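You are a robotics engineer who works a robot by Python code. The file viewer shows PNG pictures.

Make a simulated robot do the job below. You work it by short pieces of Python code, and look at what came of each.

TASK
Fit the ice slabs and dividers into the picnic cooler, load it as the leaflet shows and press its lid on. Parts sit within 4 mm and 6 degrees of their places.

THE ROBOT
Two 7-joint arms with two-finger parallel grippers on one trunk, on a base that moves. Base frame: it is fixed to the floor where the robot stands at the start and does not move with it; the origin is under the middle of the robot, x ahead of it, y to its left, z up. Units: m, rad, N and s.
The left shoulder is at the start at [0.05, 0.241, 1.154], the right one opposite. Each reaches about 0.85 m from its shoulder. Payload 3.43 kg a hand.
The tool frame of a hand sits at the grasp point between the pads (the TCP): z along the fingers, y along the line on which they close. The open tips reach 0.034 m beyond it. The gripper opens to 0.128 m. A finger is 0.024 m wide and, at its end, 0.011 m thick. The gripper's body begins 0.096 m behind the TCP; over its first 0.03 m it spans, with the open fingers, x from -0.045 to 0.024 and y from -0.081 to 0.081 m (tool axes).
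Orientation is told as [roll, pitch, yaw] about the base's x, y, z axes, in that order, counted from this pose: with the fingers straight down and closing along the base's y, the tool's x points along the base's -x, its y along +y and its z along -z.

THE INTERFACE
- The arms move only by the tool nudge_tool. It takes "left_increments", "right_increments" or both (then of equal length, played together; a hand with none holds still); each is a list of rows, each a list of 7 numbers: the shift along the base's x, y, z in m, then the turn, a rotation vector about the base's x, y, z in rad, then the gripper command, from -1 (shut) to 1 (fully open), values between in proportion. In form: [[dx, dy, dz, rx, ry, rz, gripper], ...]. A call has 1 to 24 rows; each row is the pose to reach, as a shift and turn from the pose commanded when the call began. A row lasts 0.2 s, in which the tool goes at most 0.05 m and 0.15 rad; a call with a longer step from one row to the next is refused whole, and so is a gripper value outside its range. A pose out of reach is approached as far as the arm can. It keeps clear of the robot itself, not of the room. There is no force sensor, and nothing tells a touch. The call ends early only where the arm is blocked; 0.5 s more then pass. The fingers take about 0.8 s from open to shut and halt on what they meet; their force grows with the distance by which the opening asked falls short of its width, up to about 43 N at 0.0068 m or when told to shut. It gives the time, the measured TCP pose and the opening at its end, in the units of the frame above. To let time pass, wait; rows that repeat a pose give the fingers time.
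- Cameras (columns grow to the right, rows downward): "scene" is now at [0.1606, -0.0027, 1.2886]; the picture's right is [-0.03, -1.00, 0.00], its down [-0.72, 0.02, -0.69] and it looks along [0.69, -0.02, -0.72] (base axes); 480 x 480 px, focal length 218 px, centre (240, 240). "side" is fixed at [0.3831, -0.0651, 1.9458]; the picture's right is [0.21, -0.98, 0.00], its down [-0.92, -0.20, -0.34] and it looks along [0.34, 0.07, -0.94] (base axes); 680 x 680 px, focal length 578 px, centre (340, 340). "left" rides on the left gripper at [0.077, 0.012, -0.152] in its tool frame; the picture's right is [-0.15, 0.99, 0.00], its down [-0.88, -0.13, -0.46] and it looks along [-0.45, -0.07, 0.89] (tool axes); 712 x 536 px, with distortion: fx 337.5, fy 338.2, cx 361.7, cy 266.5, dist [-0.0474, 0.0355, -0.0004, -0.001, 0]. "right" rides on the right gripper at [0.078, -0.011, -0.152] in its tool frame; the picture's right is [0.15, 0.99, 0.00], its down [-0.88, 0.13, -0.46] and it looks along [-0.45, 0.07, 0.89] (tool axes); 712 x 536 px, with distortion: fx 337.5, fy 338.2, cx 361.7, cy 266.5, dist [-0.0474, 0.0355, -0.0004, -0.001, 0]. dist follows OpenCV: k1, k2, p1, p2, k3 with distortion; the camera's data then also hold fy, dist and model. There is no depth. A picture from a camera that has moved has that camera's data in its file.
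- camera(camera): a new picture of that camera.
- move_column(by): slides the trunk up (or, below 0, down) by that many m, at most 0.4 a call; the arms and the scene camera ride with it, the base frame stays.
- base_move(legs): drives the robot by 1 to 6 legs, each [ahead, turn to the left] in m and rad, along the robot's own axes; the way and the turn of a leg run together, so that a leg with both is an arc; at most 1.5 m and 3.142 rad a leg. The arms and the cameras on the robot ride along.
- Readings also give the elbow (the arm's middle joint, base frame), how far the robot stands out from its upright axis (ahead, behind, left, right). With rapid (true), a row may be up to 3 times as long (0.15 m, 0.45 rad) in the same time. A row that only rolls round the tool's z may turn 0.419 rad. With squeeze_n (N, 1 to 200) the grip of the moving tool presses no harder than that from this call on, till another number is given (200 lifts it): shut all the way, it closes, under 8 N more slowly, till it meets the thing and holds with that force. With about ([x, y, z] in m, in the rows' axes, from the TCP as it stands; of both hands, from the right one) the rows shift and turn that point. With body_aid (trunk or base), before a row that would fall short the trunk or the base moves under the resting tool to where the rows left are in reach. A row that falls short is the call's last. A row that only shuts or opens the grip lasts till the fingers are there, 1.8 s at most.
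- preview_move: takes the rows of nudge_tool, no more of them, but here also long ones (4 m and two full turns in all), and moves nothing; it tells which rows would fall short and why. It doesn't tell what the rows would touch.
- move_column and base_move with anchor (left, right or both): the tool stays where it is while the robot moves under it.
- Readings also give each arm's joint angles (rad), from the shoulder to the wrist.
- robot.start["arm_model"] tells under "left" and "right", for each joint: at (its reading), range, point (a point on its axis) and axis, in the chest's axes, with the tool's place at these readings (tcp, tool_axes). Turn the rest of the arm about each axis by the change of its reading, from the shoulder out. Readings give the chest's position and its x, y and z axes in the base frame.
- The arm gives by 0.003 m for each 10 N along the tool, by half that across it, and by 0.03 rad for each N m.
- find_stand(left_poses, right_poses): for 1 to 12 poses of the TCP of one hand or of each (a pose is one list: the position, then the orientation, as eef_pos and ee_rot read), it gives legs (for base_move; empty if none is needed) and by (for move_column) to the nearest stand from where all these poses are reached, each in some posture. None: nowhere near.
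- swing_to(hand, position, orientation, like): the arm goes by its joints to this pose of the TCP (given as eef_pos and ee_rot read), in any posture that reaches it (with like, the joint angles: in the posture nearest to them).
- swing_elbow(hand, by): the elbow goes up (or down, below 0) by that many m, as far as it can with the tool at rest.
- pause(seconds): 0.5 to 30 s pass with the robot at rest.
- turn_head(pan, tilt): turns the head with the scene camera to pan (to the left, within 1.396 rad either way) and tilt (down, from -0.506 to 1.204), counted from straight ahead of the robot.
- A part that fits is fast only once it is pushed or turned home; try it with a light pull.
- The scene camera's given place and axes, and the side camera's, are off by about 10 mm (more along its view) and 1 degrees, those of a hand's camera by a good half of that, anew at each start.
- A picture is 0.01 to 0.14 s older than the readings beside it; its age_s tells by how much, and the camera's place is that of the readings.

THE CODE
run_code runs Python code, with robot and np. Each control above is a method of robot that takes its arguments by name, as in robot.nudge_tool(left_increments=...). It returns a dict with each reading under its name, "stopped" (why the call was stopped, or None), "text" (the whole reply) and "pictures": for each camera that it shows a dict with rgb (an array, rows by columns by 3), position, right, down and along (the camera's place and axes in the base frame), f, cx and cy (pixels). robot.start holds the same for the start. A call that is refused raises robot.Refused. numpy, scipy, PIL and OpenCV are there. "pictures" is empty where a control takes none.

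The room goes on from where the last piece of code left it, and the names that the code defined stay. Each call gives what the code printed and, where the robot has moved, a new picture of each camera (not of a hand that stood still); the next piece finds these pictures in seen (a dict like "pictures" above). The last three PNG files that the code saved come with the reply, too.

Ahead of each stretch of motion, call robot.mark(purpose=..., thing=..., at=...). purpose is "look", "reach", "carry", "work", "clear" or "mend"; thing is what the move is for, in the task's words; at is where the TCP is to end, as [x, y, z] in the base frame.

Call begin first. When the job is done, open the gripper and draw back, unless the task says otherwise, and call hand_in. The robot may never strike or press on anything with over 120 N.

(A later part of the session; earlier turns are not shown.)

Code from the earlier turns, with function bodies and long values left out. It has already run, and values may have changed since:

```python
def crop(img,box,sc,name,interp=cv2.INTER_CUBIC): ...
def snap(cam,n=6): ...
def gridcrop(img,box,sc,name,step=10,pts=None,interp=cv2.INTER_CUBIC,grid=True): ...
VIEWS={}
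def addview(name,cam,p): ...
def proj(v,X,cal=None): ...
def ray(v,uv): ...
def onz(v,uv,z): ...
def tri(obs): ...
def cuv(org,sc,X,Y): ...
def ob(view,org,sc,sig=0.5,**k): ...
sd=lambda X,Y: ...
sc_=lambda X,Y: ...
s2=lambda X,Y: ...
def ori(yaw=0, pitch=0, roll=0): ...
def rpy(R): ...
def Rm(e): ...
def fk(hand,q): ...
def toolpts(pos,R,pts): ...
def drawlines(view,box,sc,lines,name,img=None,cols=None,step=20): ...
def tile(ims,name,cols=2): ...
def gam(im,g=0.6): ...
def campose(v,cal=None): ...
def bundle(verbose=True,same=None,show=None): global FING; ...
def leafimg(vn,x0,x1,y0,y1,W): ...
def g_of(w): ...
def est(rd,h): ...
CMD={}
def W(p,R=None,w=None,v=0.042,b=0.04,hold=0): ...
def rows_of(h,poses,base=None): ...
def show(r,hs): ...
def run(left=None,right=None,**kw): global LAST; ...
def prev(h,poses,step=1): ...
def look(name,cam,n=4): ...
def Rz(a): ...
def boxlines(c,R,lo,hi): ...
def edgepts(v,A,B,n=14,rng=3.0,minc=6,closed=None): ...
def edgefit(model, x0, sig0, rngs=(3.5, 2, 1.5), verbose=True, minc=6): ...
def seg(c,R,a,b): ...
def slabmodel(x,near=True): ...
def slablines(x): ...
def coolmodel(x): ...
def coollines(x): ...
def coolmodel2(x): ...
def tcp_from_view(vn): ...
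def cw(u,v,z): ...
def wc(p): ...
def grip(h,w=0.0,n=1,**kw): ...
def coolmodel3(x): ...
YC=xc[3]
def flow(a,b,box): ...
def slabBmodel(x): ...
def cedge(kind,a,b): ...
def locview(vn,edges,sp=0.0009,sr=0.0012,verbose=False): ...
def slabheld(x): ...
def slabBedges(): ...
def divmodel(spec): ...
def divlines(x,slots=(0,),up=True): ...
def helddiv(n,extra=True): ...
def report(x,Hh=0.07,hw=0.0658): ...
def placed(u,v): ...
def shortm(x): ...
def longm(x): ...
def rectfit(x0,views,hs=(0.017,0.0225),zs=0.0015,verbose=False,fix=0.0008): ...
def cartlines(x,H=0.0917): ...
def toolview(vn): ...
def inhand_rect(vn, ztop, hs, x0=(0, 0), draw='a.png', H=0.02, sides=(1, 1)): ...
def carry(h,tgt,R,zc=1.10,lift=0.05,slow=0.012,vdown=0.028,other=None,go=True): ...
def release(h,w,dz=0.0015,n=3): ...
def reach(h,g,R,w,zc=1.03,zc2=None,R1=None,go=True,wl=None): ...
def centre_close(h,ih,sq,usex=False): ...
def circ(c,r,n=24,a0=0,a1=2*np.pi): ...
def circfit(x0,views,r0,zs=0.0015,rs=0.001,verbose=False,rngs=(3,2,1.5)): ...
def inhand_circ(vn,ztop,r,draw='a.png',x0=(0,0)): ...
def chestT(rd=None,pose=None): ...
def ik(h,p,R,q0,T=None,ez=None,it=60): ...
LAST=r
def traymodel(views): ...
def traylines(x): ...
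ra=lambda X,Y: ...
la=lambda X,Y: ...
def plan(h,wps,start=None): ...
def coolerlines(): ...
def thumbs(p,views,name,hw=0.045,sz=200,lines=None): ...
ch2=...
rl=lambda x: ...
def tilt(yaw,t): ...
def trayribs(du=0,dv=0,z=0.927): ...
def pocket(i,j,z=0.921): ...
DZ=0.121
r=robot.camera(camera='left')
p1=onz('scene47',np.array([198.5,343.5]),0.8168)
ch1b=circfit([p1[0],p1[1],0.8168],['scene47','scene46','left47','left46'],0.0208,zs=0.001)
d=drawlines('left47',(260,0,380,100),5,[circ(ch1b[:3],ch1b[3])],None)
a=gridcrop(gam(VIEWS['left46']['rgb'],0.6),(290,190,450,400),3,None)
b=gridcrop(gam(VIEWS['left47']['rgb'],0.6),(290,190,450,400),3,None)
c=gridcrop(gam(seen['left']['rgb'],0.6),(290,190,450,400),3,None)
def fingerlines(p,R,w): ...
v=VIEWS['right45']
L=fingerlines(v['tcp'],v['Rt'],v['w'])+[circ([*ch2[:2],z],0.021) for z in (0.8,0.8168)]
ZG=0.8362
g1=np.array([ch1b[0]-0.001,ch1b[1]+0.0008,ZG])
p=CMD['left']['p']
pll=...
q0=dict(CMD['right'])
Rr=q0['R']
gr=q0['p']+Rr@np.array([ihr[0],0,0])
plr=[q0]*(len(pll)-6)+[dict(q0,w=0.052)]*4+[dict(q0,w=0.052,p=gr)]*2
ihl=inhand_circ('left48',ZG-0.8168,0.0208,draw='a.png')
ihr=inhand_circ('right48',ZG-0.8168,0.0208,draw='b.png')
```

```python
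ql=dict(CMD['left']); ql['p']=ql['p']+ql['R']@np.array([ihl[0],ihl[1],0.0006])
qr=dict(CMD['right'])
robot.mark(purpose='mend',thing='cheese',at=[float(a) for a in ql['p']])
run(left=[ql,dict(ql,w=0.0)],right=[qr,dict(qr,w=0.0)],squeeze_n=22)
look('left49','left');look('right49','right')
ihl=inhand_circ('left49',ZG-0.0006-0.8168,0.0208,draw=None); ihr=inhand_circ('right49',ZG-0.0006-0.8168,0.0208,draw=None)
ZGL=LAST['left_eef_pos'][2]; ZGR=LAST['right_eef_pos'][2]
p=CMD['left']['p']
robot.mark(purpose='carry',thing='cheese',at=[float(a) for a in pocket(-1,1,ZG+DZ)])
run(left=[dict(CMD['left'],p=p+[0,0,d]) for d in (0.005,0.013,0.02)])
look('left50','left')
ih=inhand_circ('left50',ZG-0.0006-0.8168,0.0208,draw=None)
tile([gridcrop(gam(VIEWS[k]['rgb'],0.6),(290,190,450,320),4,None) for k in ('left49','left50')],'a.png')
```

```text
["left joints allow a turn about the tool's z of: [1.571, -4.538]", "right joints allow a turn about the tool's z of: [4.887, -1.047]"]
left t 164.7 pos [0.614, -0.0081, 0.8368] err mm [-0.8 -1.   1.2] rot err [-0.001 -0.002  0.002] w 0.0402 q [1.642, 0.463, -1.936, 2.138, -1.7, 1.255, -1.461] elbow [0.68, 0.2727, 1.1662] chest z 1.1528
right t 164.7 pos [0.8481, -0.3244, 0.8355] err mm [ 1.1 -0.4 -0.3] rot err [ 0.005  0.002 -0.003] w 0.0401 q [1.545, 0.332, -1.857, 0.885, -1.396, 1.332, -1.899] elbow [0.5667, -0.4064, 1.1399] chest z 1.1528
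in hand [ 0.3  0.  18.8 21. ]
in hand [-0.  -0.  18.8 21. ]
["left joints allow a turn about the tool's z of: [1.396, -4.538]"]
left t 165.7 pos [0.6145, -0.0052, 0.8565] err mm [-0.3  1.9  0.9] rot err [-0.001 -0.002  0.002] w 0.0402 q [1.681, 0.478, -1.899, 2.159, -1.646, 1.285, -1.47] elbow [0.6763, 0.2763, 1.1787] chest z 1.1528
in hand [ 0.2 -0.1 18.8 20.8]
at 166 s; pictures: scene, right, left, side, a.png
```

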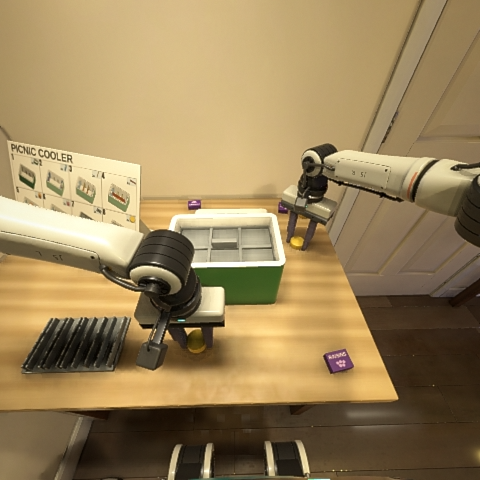

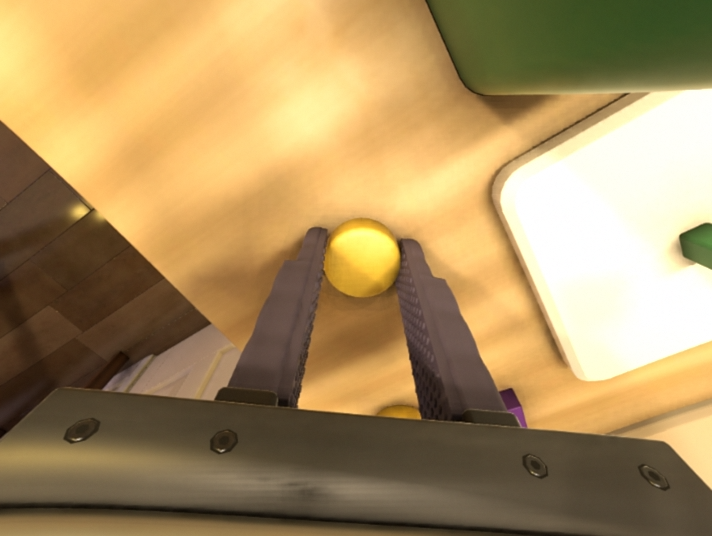

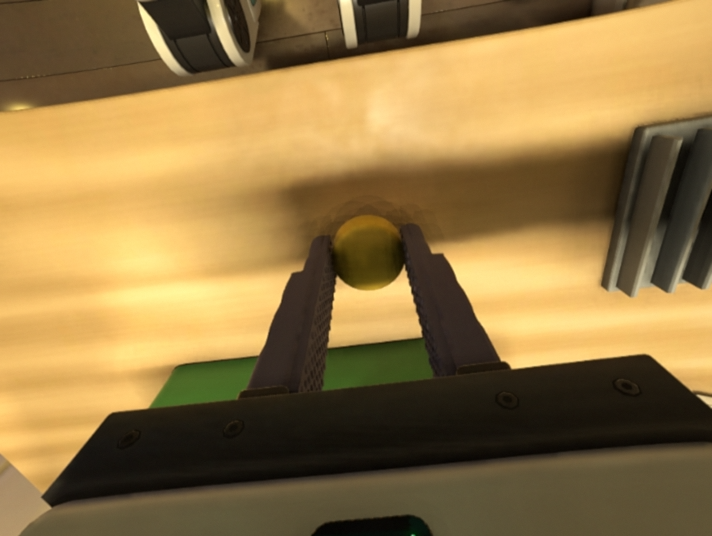

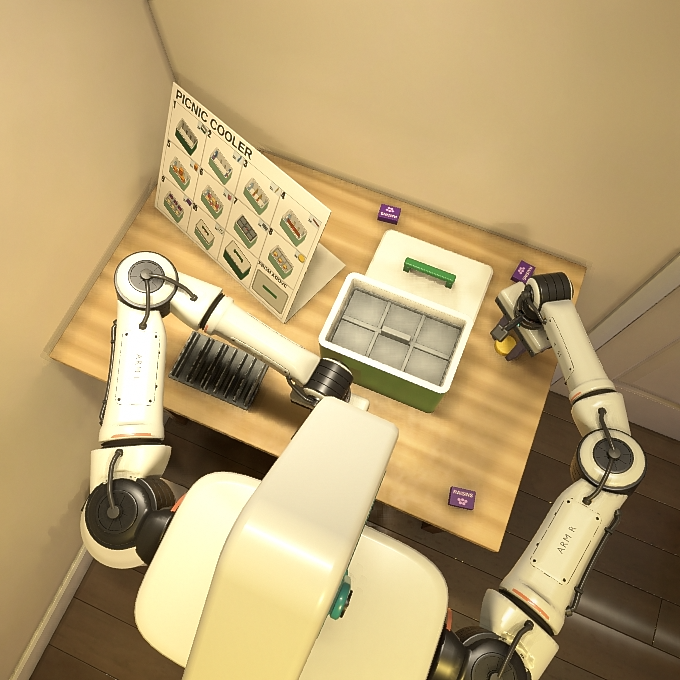

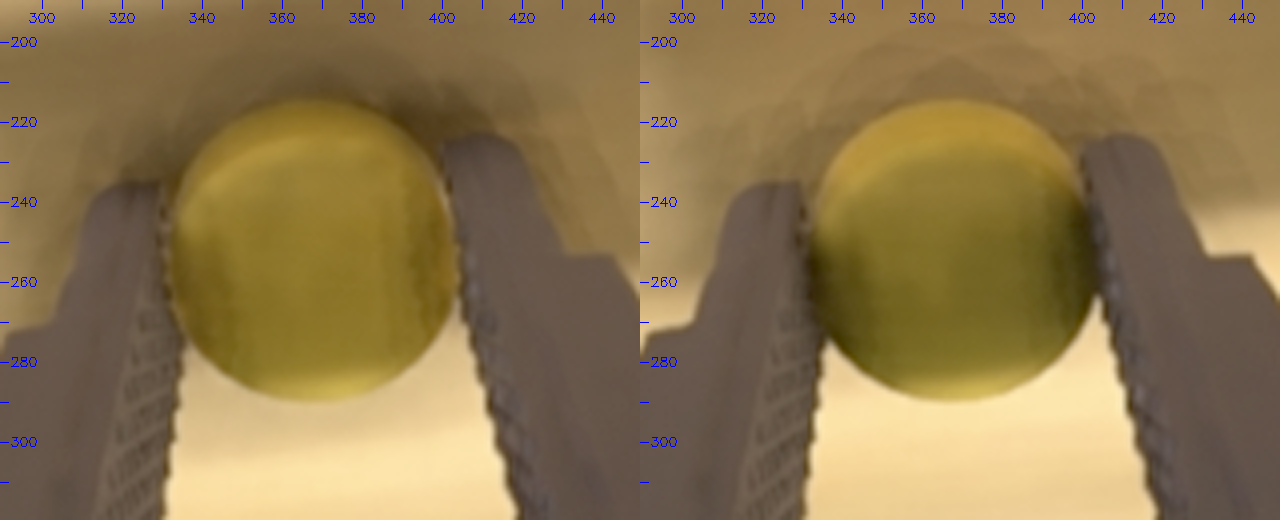

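```python
p=CMD['left']['p']
run(left=plan('left',[W(p+[0,0,0.075],v=0.02)]))
look('left51','left')
ih=inhand_circ('left51',ZG-0.0006-0.8168,0.0208,draw=None)
tile([gridcrop(gam(VIEWS[k]['rgb'],0.6),(290,190,450,320),4,None) for k in ('left50','left51')],'a.png')
```

```text
["left joints allow a turn about the tool's z of: [1.396, -5.236]"]
left t 167.0 pos [0.6161, -0.007, 0.9289] err mm [ 1.3  0.1 -1.7] rot err [-0.001 -0.002  0.002] w 0.0402 q [1.834, 0.504, -1.777, 2.175, -1.424, 1.379, -1.511] elbow [0.6694, 0.2847, 1.2208] chest z 1.1507
in hand [ 0.2 -0.  18.8 20.9]
at 167 s; pictures: scene, left, side, a.png
```

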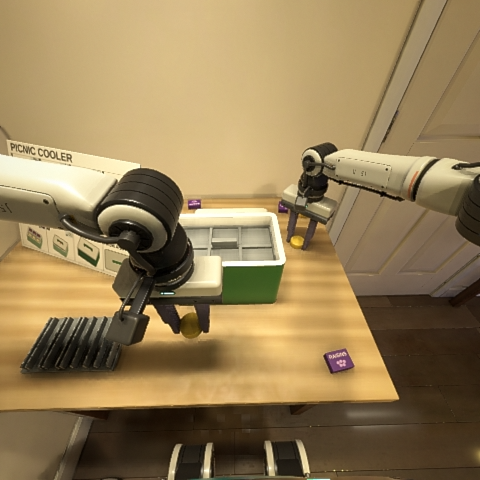

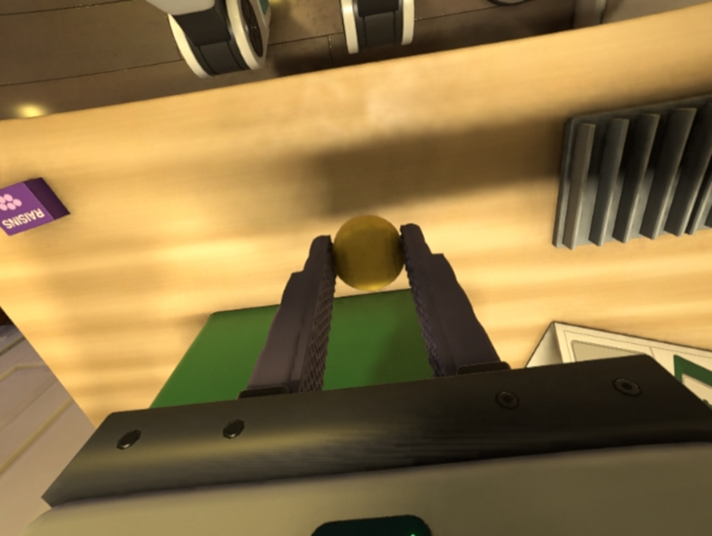

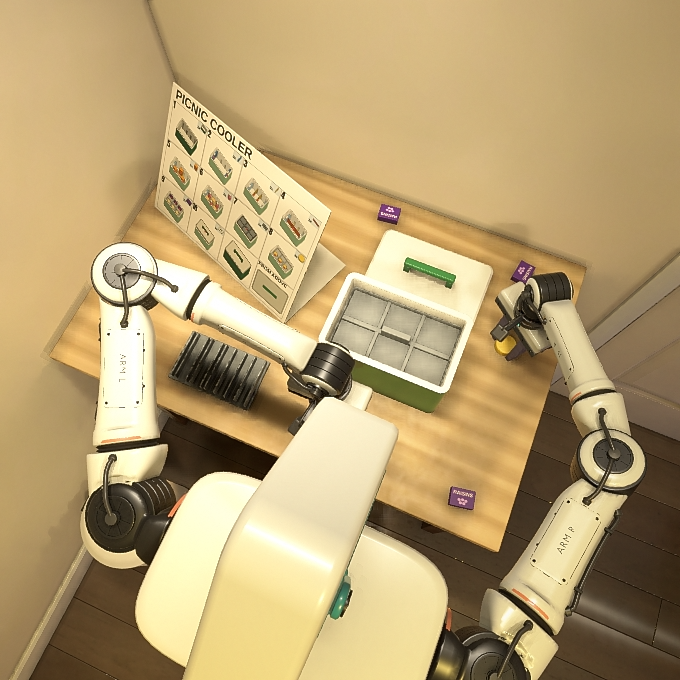

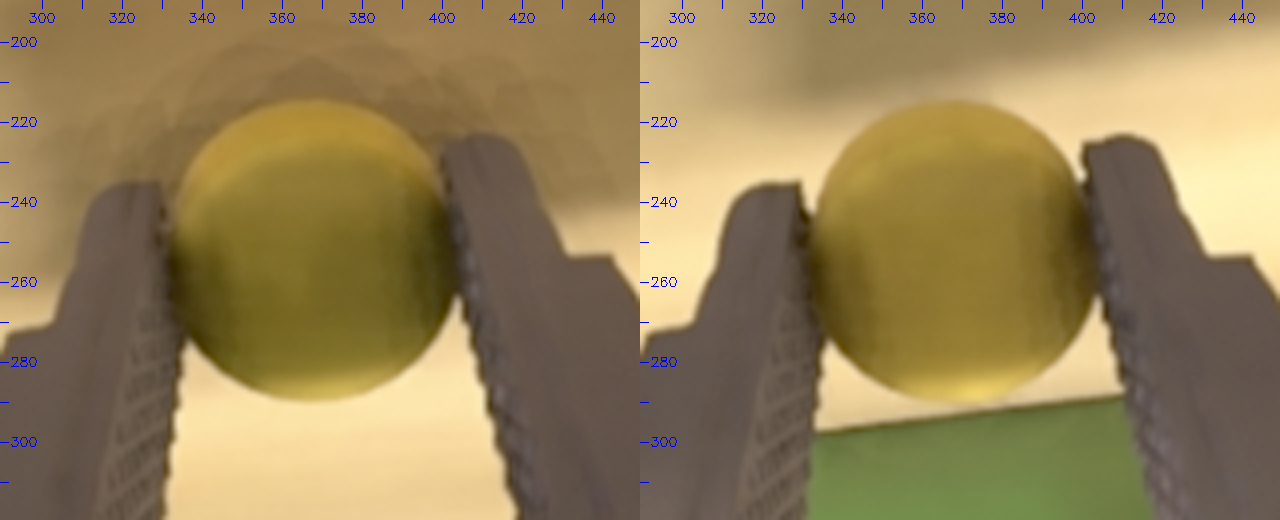

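```python
Rl=ori(YC); p=CMD['left']['p']
tl=pocket(-1,1,0.9635)
pl=plan('left',[W([p[0],p[1],1.04],v=0.028,b=0.03),W([tl[0],tl[1],1.04],v=0.03,b=0.03),W(tl+[0,0,0.012],v=0.022,b=0),W(tl,v=0.008)])
prev('left',pl)
run(left=pl)
look('left52','left');look('scene52','scene')
ih=inhand_circ('left52',ZG-0.0006-0.8168,0.0208,draw=None)
locview('left52',[('oF',-0.09,0.1),('iF',-0.09,0.1),('oL',-0.05,0.06),('iL',-0.05,0.03),('oR',-0.05,0.04)],verbose=True)
print(wc(tcp_from_view('left52')[2]))
drawlines('left52',(100,120,500,420),3.4,trayribs(-0.001,-0.0017,0.926)+coolerlines(),'a.png')
```

```text
14 rows: every row is in reach
["left joints allow a turn about the tool's z of: [1.047, -5.236]"]
left t 170.2 pos [0.7558, -0.0172, 0.9625] err mm [ 2.1  1.1 -1. ] rot err [-0.001 -0.002  0.002] w 0.0402 q [1.796, 0.463, -1.723, 1.663, -1.375, 1.503, -1.967] elbow [0.6727, 0.2688, 1.2153] chest z 1.1543
in hand [-0.1 -0.3 18.8 20.8]
x [-0.0011 -0.0002  0.0002 -0.0001 -0.     -0.0001] 
sd [0.2 0.3 0.3 1.2 1.2 1. ] 
res [('left52', 14, -0.0), ('left52', 12, -0.1), ('left52', 0, None), ('left52', 6, 0.1), ('left52', 14, 0.0)]
left52 d [-1.1 -0.2  0.2 -0.1 -0.  -0.1]
[-0.0334  0.0701  0.9624]
at 170 s; pictures: scene, left, side, a.png
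```

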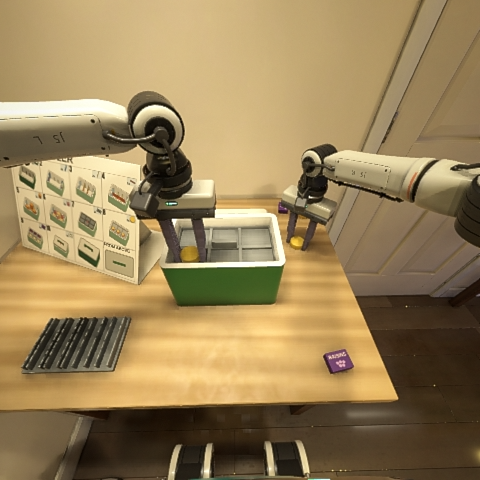

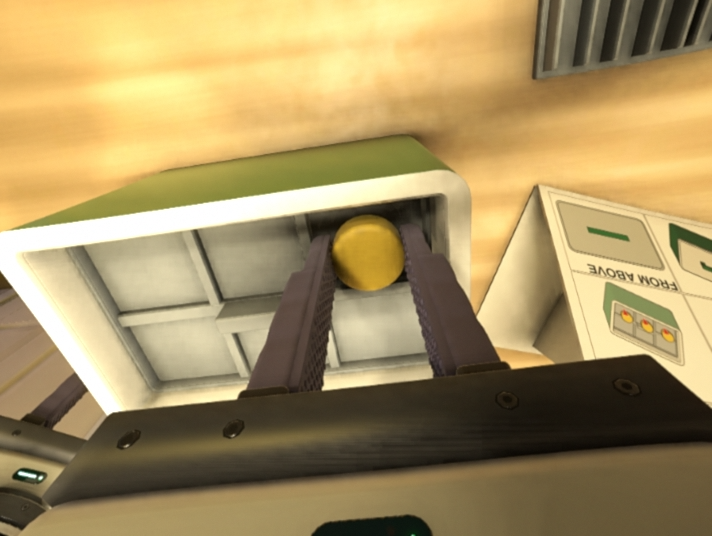

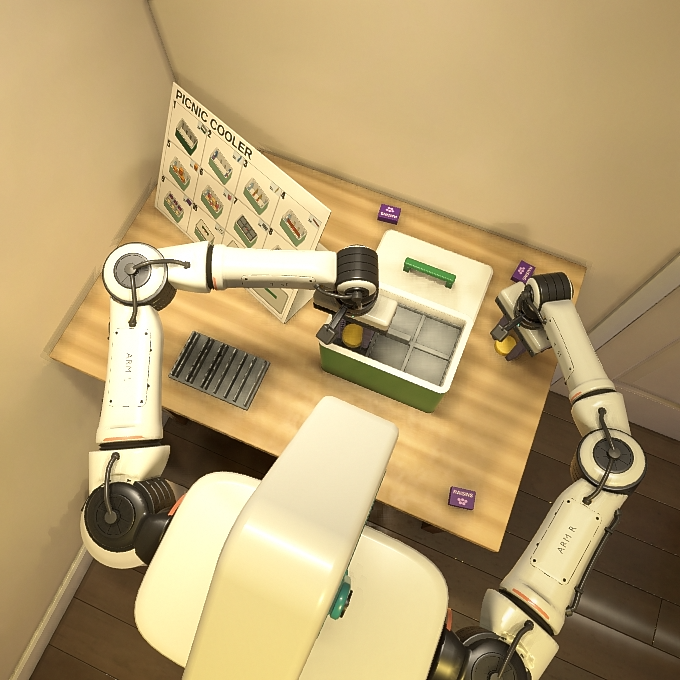

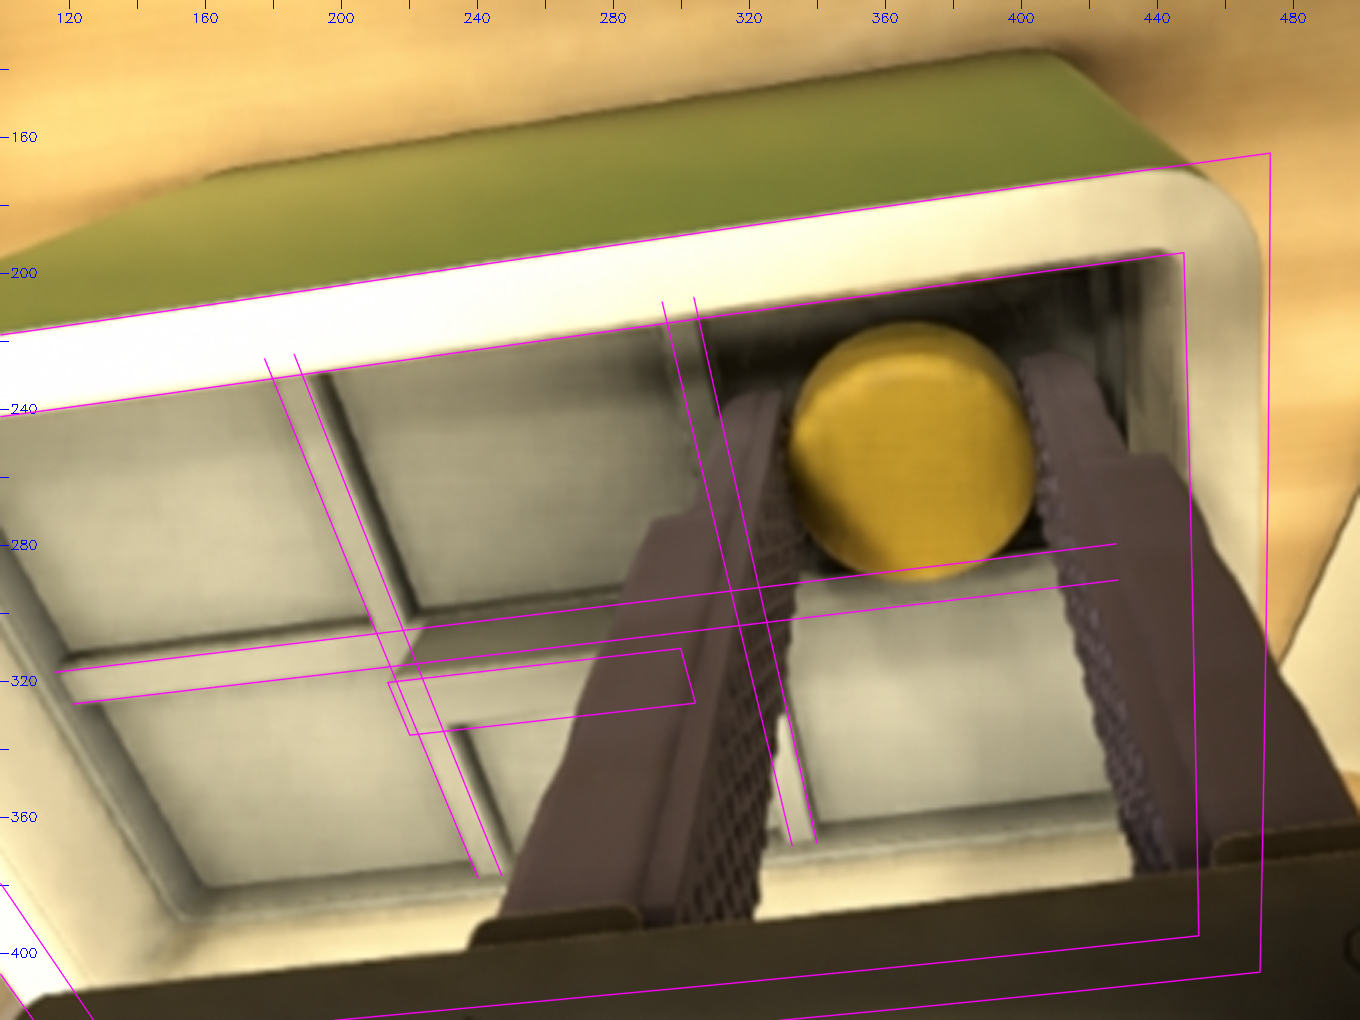

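```python
locview('left46',[('oF',-0.09,0.1),('iF',-0.09,0.1),('oL',-0.05,0.06),('iL',-0.05,0.03),('oR',-0.05,0.04)])
def ribmodel(x):
    du,dv,z,c,hw,lw,zf,yw=x; E=[]
    def P(u,v,zz): return cw(du+u-yw*v,dv+v+yw*u,zz)
    for vn in ('left52','left46'):
        E+=[(vn,P(-0.05,-c-hw,z),P(-0.01,-c-hw,z)),(vn,P(-0.05,-c+hw,z),P(-0.01,-c+hw,z)),(vn,P(-0.05,-c+hw,zf),P(-0.012,-c+hw,zf))]
        E+=[(vn,P(-lw,-0.1,z),P(-lw,-0.042,z)),(vn,P(lw,-0.1,z),P(lw,-0.042,z)),(vn,P(-lw,-0.1,zf),P(-lw,-0.042,zf))]
        E+=[(vn,P(0.035,-c-hw,z),P(0.058,-c-hw,z)),(vn,P(0.035,-c+hw,z),P(0.058,-c+hw,z))]
    vn='left46'; E+=[(vn,P(-0.05,c-hw,z),P(-0.01,c-hw,z)),(vn,P(-0.05,c+hw,z),P(-0.01,c+hw,z))]
    vn='right43'
    for a,b in ((-0.058,-0.01),(0.01,0.058)):
        E+=[(vn,P(a,c-hw,z),P(b,c-hw,z)),(vn,P(a,c+hw,z),P(b,c+hw,z))]
    E+=[(vn,P(s*lw,0.045,z),P(s*lw,0.10,z)) for s in (-1,1)]
    E+=[(vn,P(-0.058,-c+s*hw,z),P(-0.035,-c+s*hw,z)) for s in (-1,1)]+[(vn,P(-0.058,-c+hw,zf),P(-0.035,-c+hw,zf))]
    return E
xr=edgefit(ribmodel,[-0.001,-0.001,0.9238,0.0355,0.003,0.004,0.9190,0],[.001,.001,.002,.001,.001,.001,.002,.005],rngs=(2.5,1.8,1.5),minc=3)
for vn,box,sc,nm in (('left52',(100,190,340,400),5,'a.png'),('right43',(230,20,520,340),4,'b.png')):
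    drawlines(vn,box,sc,[e[1:3] for e in ribmodel(xr) if e[0]==vn],nm)
```

```text
left46 d [-0.9 -1.   0.1 -0.1 -0.1 -0.3]
x [-0.0004 -0.0019  0.9245  0.0354  0.0031  0.0041  0.9174  0.0017] 
sd [0.2 0.2 0.5 0.1 0.1 0.1 0.6 1.6] 
res [('left52', 14, -0.1), ('left52', 14, -0.3), ('left52', 14, -0.3), ('left52', 8, 1.3), ('left52', 14, 0.1), ('left52', 14, 0.1), ('left52', 14, -0.3), ('left52', 13, -0.2), ('left46', 14, 0.4), ('left46', 14, 0.2), ('left46', 14, 0.2), ('left46', 10, 1.4), ('left46', 14, -0.2), ('left46', 14, -0.0), ('left46', 14, 0.3), ('left46', 14, 0.3), ('left46', 14, -0.2), ('left46', 14, -0.3), ('right43', 0, None), ('right43', 14, 0.2), ('right43', 0, None), ('right43', 14, 0.2), ('right43', 14, -0.4), ('right43', 14, 0.1), ('right43', 3, -0.2), ('right43', 12, -1.0), ('right43', 4, 0.7)]
at 170 s; pictures: a.png, b.png
```

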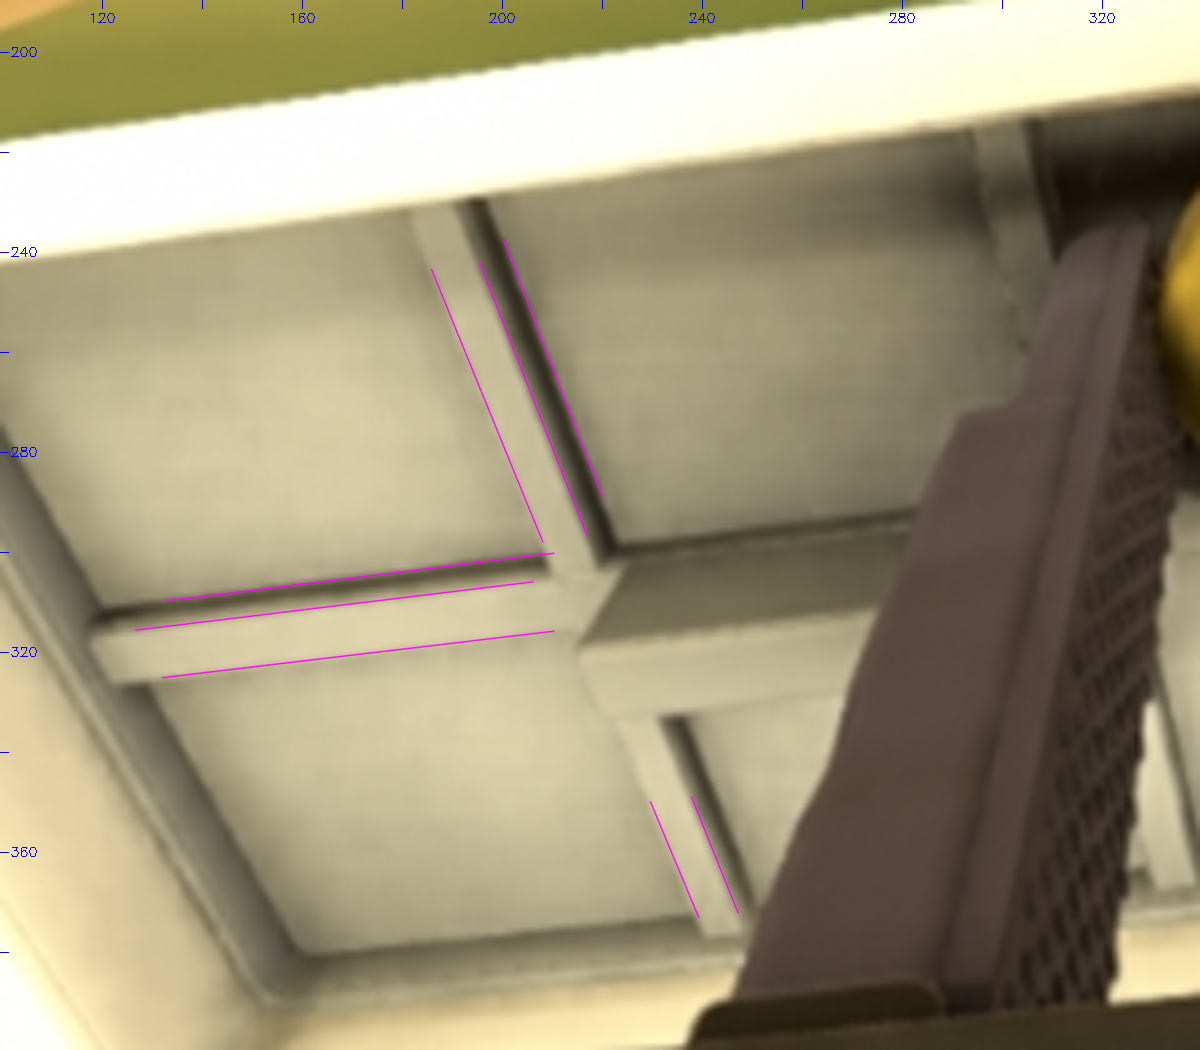

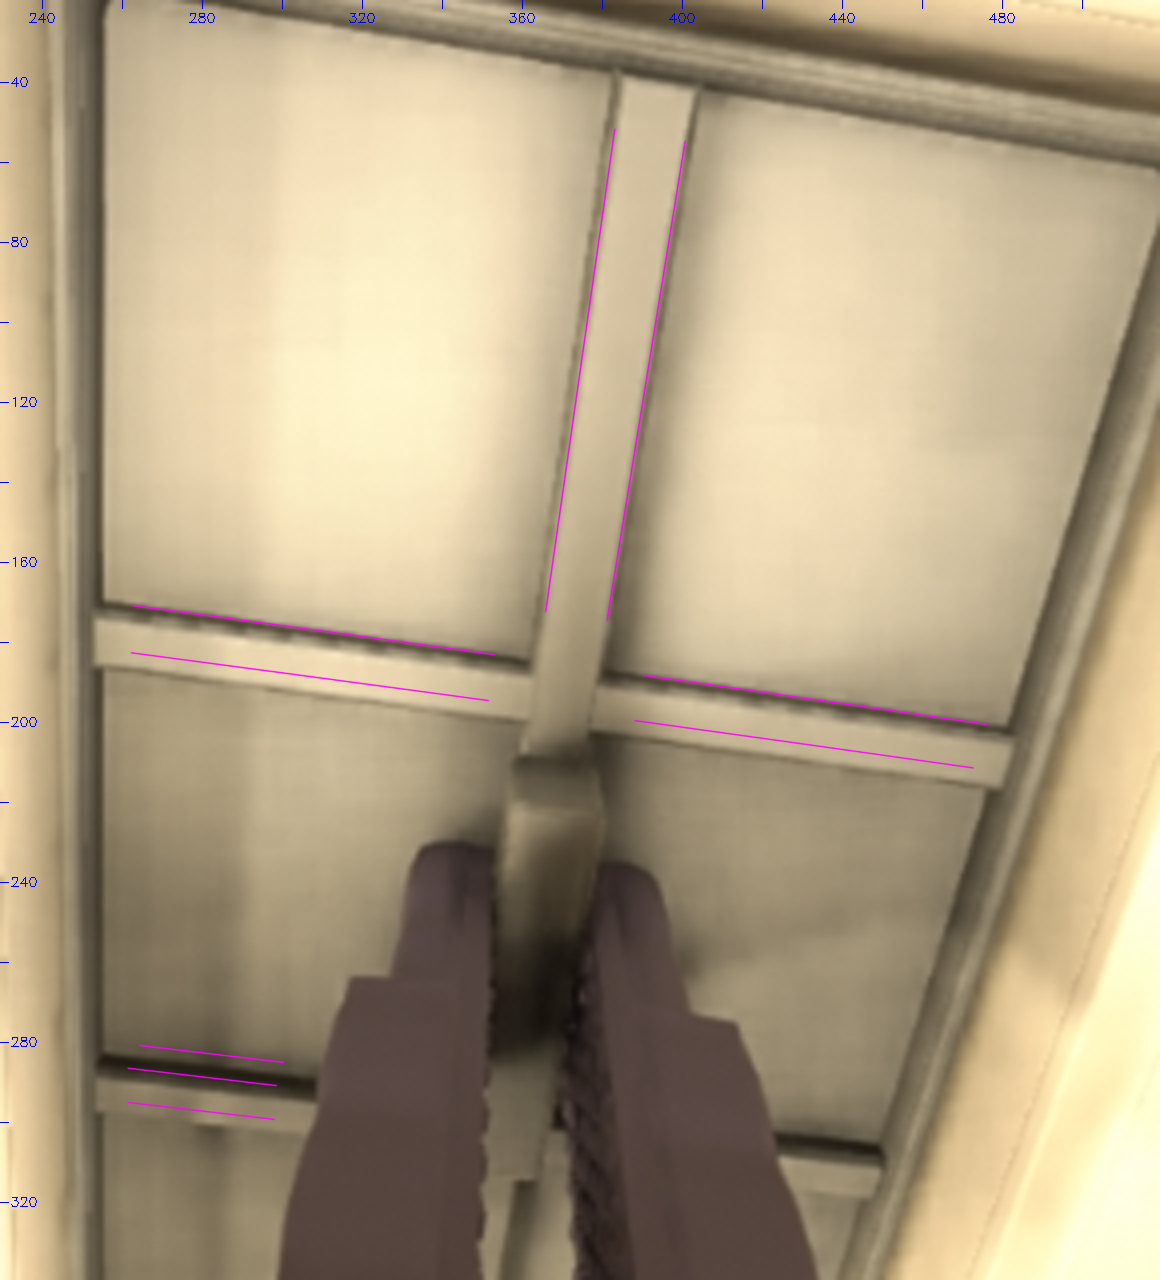

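```python
p=CMD['left']['p']+Rz(YC)@np.array([0.0004,0.0006,0])
run(left=[dict(CMD['left'],p=np.array([p[0],p[1],z])) for z in (0.9595,0.9565)])
look('left53','left')
ih=inhand_circ('left53',ZG-0.0006-0.8168,0.0208,draw=None)
locview('left53',[('oF',-0.09,0.1),('iF',-0.09,0.1),('oL',-0.05,0.06),('iL',-0.05,0.03),('oR',-0.05,0.04)])
print(wc(tcp_from_view('left53')[2]))
drawlines('left53',(100,120,500,420),3.4,[e[1:3] for e in ribmodel(xr) if e[0]=='left46']+coolerlines(),'a.png')
```

```text
["left joints allow a turn about the tool's z of: [1.047, -5.236]"]
left t 170.8 pos [0.7551, -0.0165, 0.9572] err mm [0.8 1.3 0.7] rot err [ 0.    -0.003  0.002] w 0.0402 q [1.787, 0.464, -1.728, 1.665, -1.386, 1.496, -1.965] elbow [0.6764, 0.2712, 1.2103] chest z 1.1544
in hand [-0.1 -0.3 18.8 20.8]
left53 d [-1.1 -1.  -0.2 -0.2 -0.   0.2]
[-0.0336  0.0721  0.958 ]
at 171 s; pictures: scene, left, side, a.png
```

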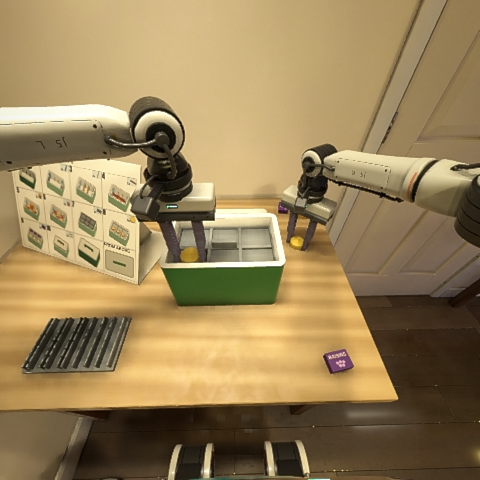

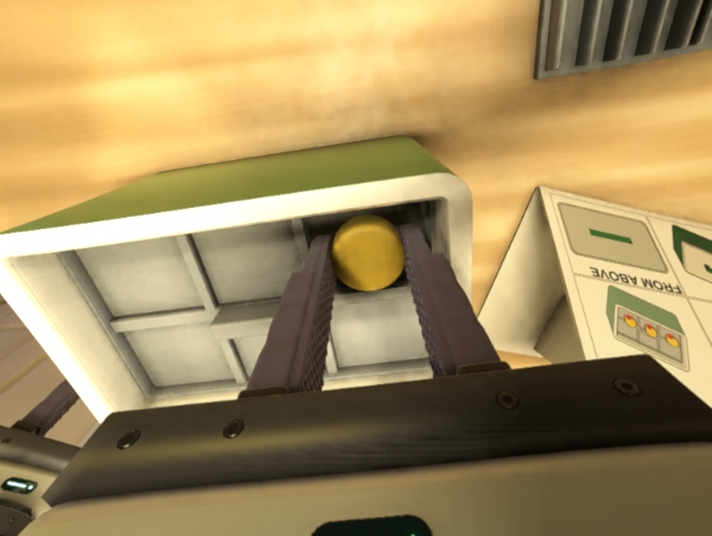

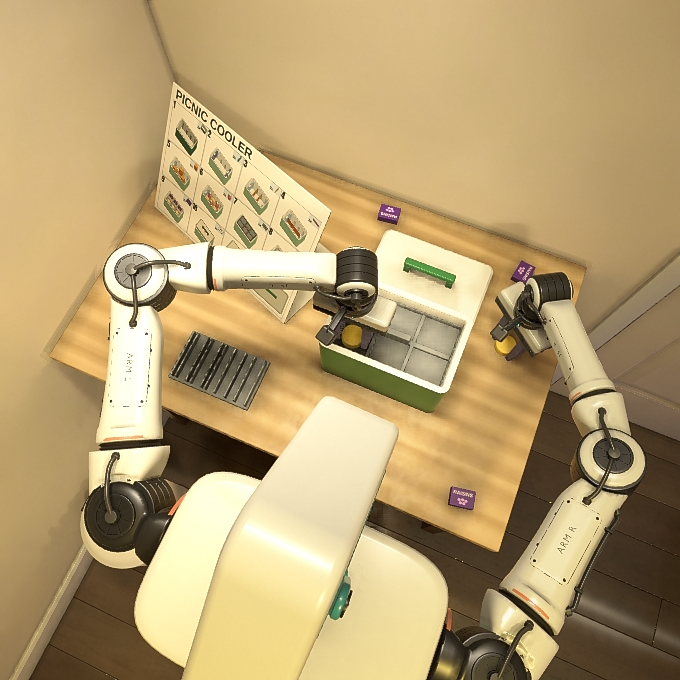

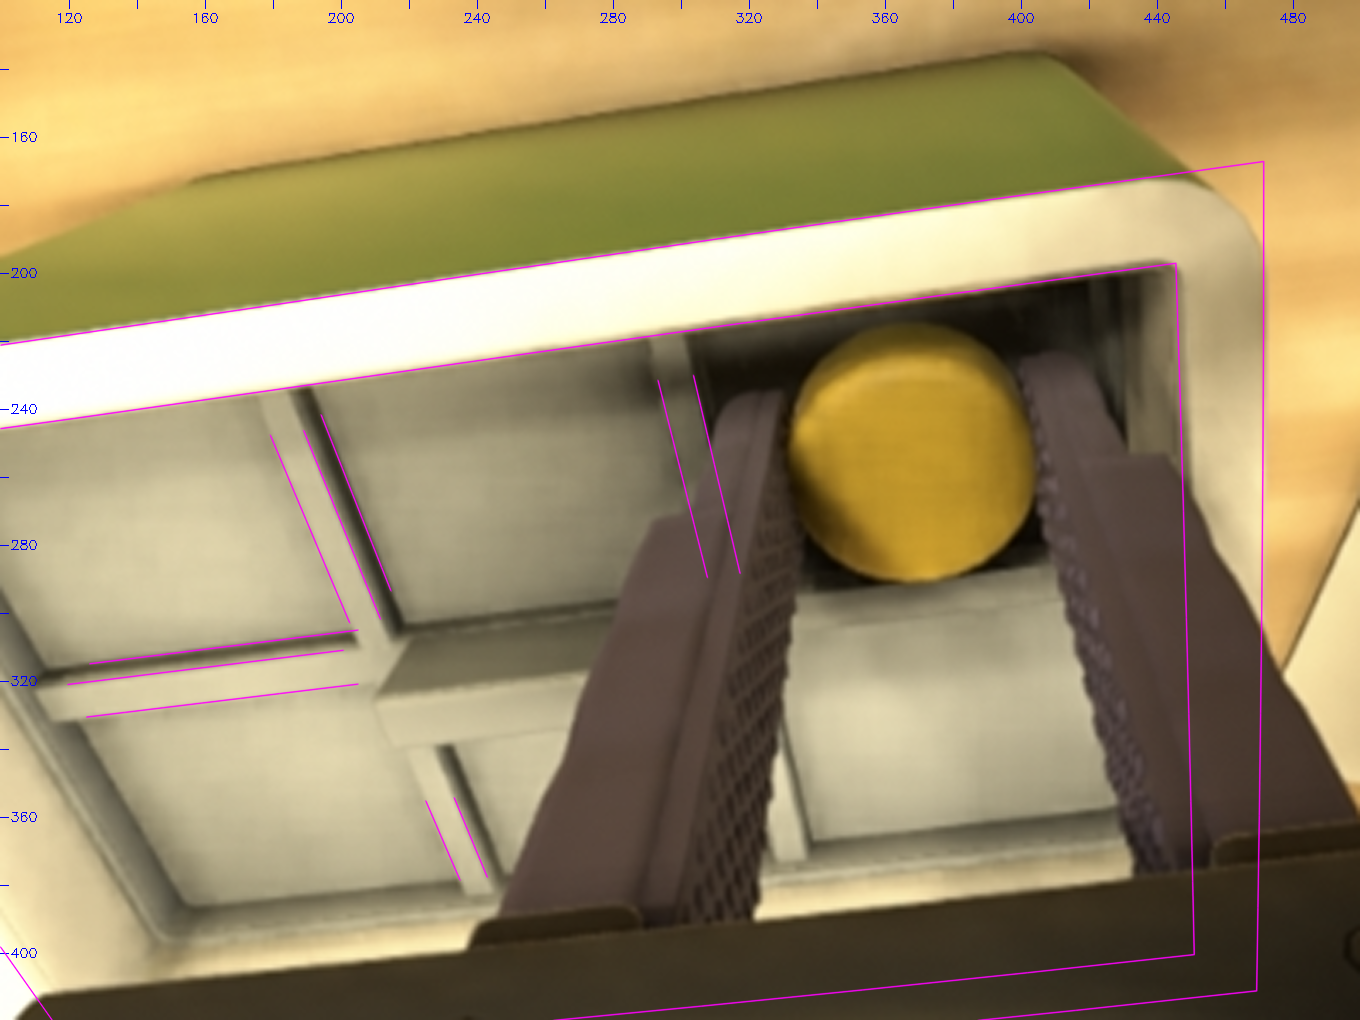

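```python
robot.mark(purpose='clear',thing='cheese',at=[0.62,0.15,1.03])
release('left',0.0448,dz=0.0,n=3)
look('left54','left')
ih=inhand_circ('left54',ZG-0.0006-0.8168,0.0208,draw=None)
tile([gridcrop(gam(VIEWS[k]['rgb'],0.6),(290,190,450,320),4,None) for k in ('left53','left54')],'a.png')
```

```text
["left joints allow a turn about the tool's z of: [1.047, -5.236]"]
left t 176.4 pos [0.7552, -0.0177, 0.957] err mm [0.9 0.1 0.5] rot err [ 0.001 -0.002  0.002] w 0.045 q [1.785, 0.464, -1.728, 1.667, -1.388, 1.494, -1.965] elbow [0.6764, 0.2712, 1.2103] chest z 1.1543
in hand [-0.7 -0.1 18.7 21. ]
at 176 s; pictures: scene, left, side, a.png
```

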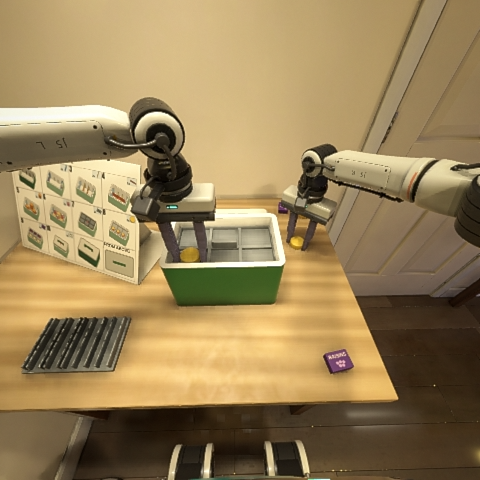

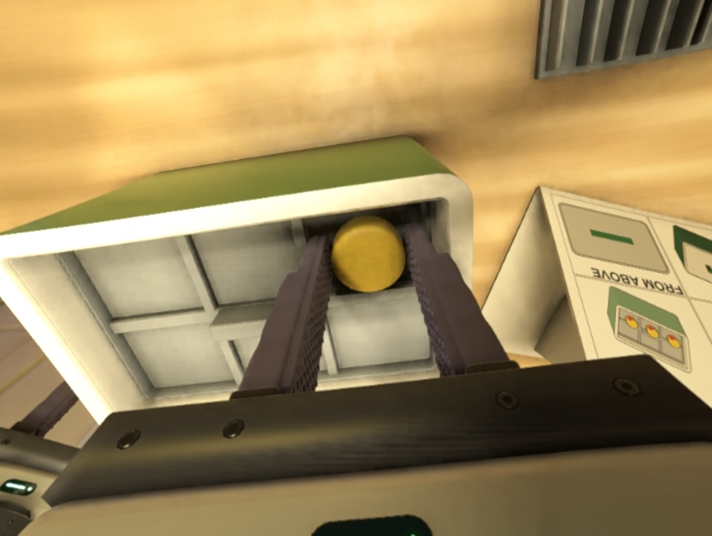

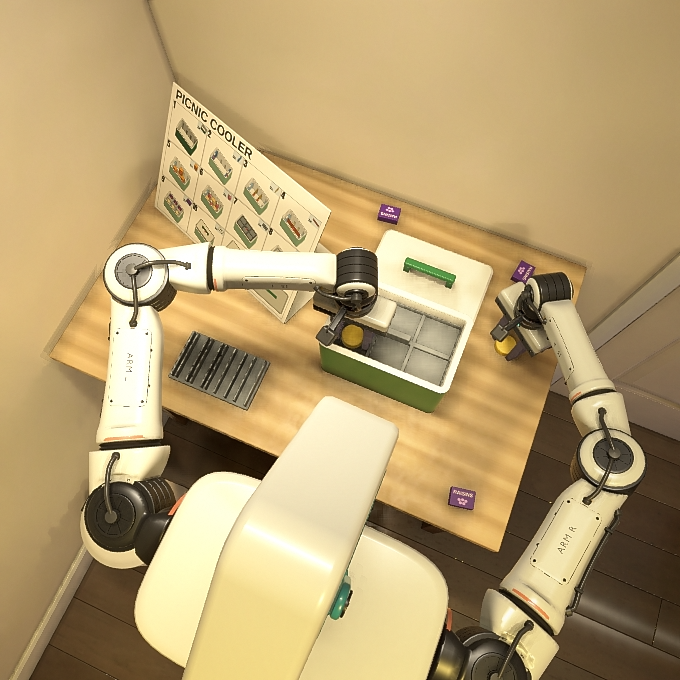

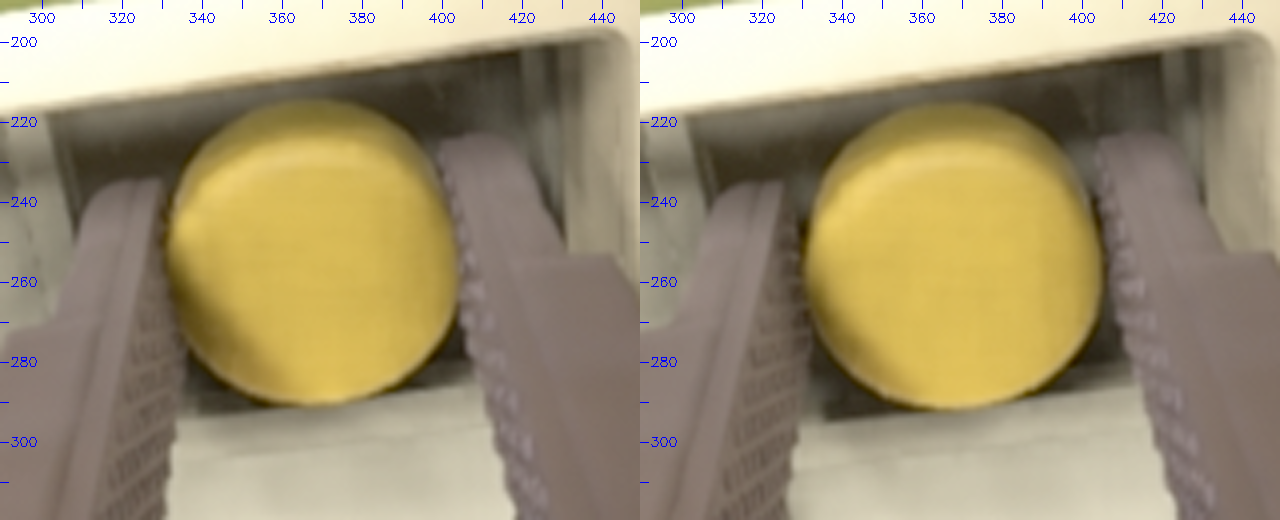

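```python
p=CMD['left']['p']
pll=plan('left',[W(p+[0,0,0.02],v=0.01,b=0),W([p[0],p[1],1.035],v=0.03,b=0.025),W([0.62,0.15,1.035],v=0.04)])
pr=CMD['right']['p']
plr=plan('right',[W(pr+[0,0,0.015],v=0.008,b=0),W(pr+[0,0,0.07],v=0.02)])
prev('left',pll)
run(left=pll,right=[dict(CMD['right'])]*max(0,len(pll)-len(plr))+plr)
look('right55','right');look('scene55','scene');look('side55','side');look('left55','left')
ihr=inhand_circ('right55',ZG-0.0006-0.8168,0.0208,draw=None)
tile([gridcrop(VIEWS[k]['rgb'],(280,190,440,320),4,None) for k in ('right49','right55')],'a.png')
```

```text
11 rows: every row is in reach
["left joints allow a turn about the tool's z of: [1.047, -5.061]", "right joints allow a turn about the tool's z of: [5.061, -1.047]"]
left t 179.2 pos [0.6215, 0.1513, 1.0347] err mm [ 1.5  1.3 -0.3] rot err [ 0.    -0.003  0.002] w 0.0455 q [2.03, 1.108, -1.595, 2.33, -1.157, 1.705, -1.895] elbow [0.564, 0.4421, 1.2208] chest z 1.1543
right t 179.2 pos [0.8467, -0.3239, 0.9054] err mm [-0.3  0.1 -0.4] rot err [ 0.003  0.004 -0.003] w 0.0401 q [1.66, 0.36, -1.822, 0.937, -1.368, 1.447, -1.88] elbow [0.5612, -0.4138, 1.1749] chest z 1.1543
in hand [ 0.   0.  18.8 20.9]
at 179 s; pictures: scene, right, left, side, a.png
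```

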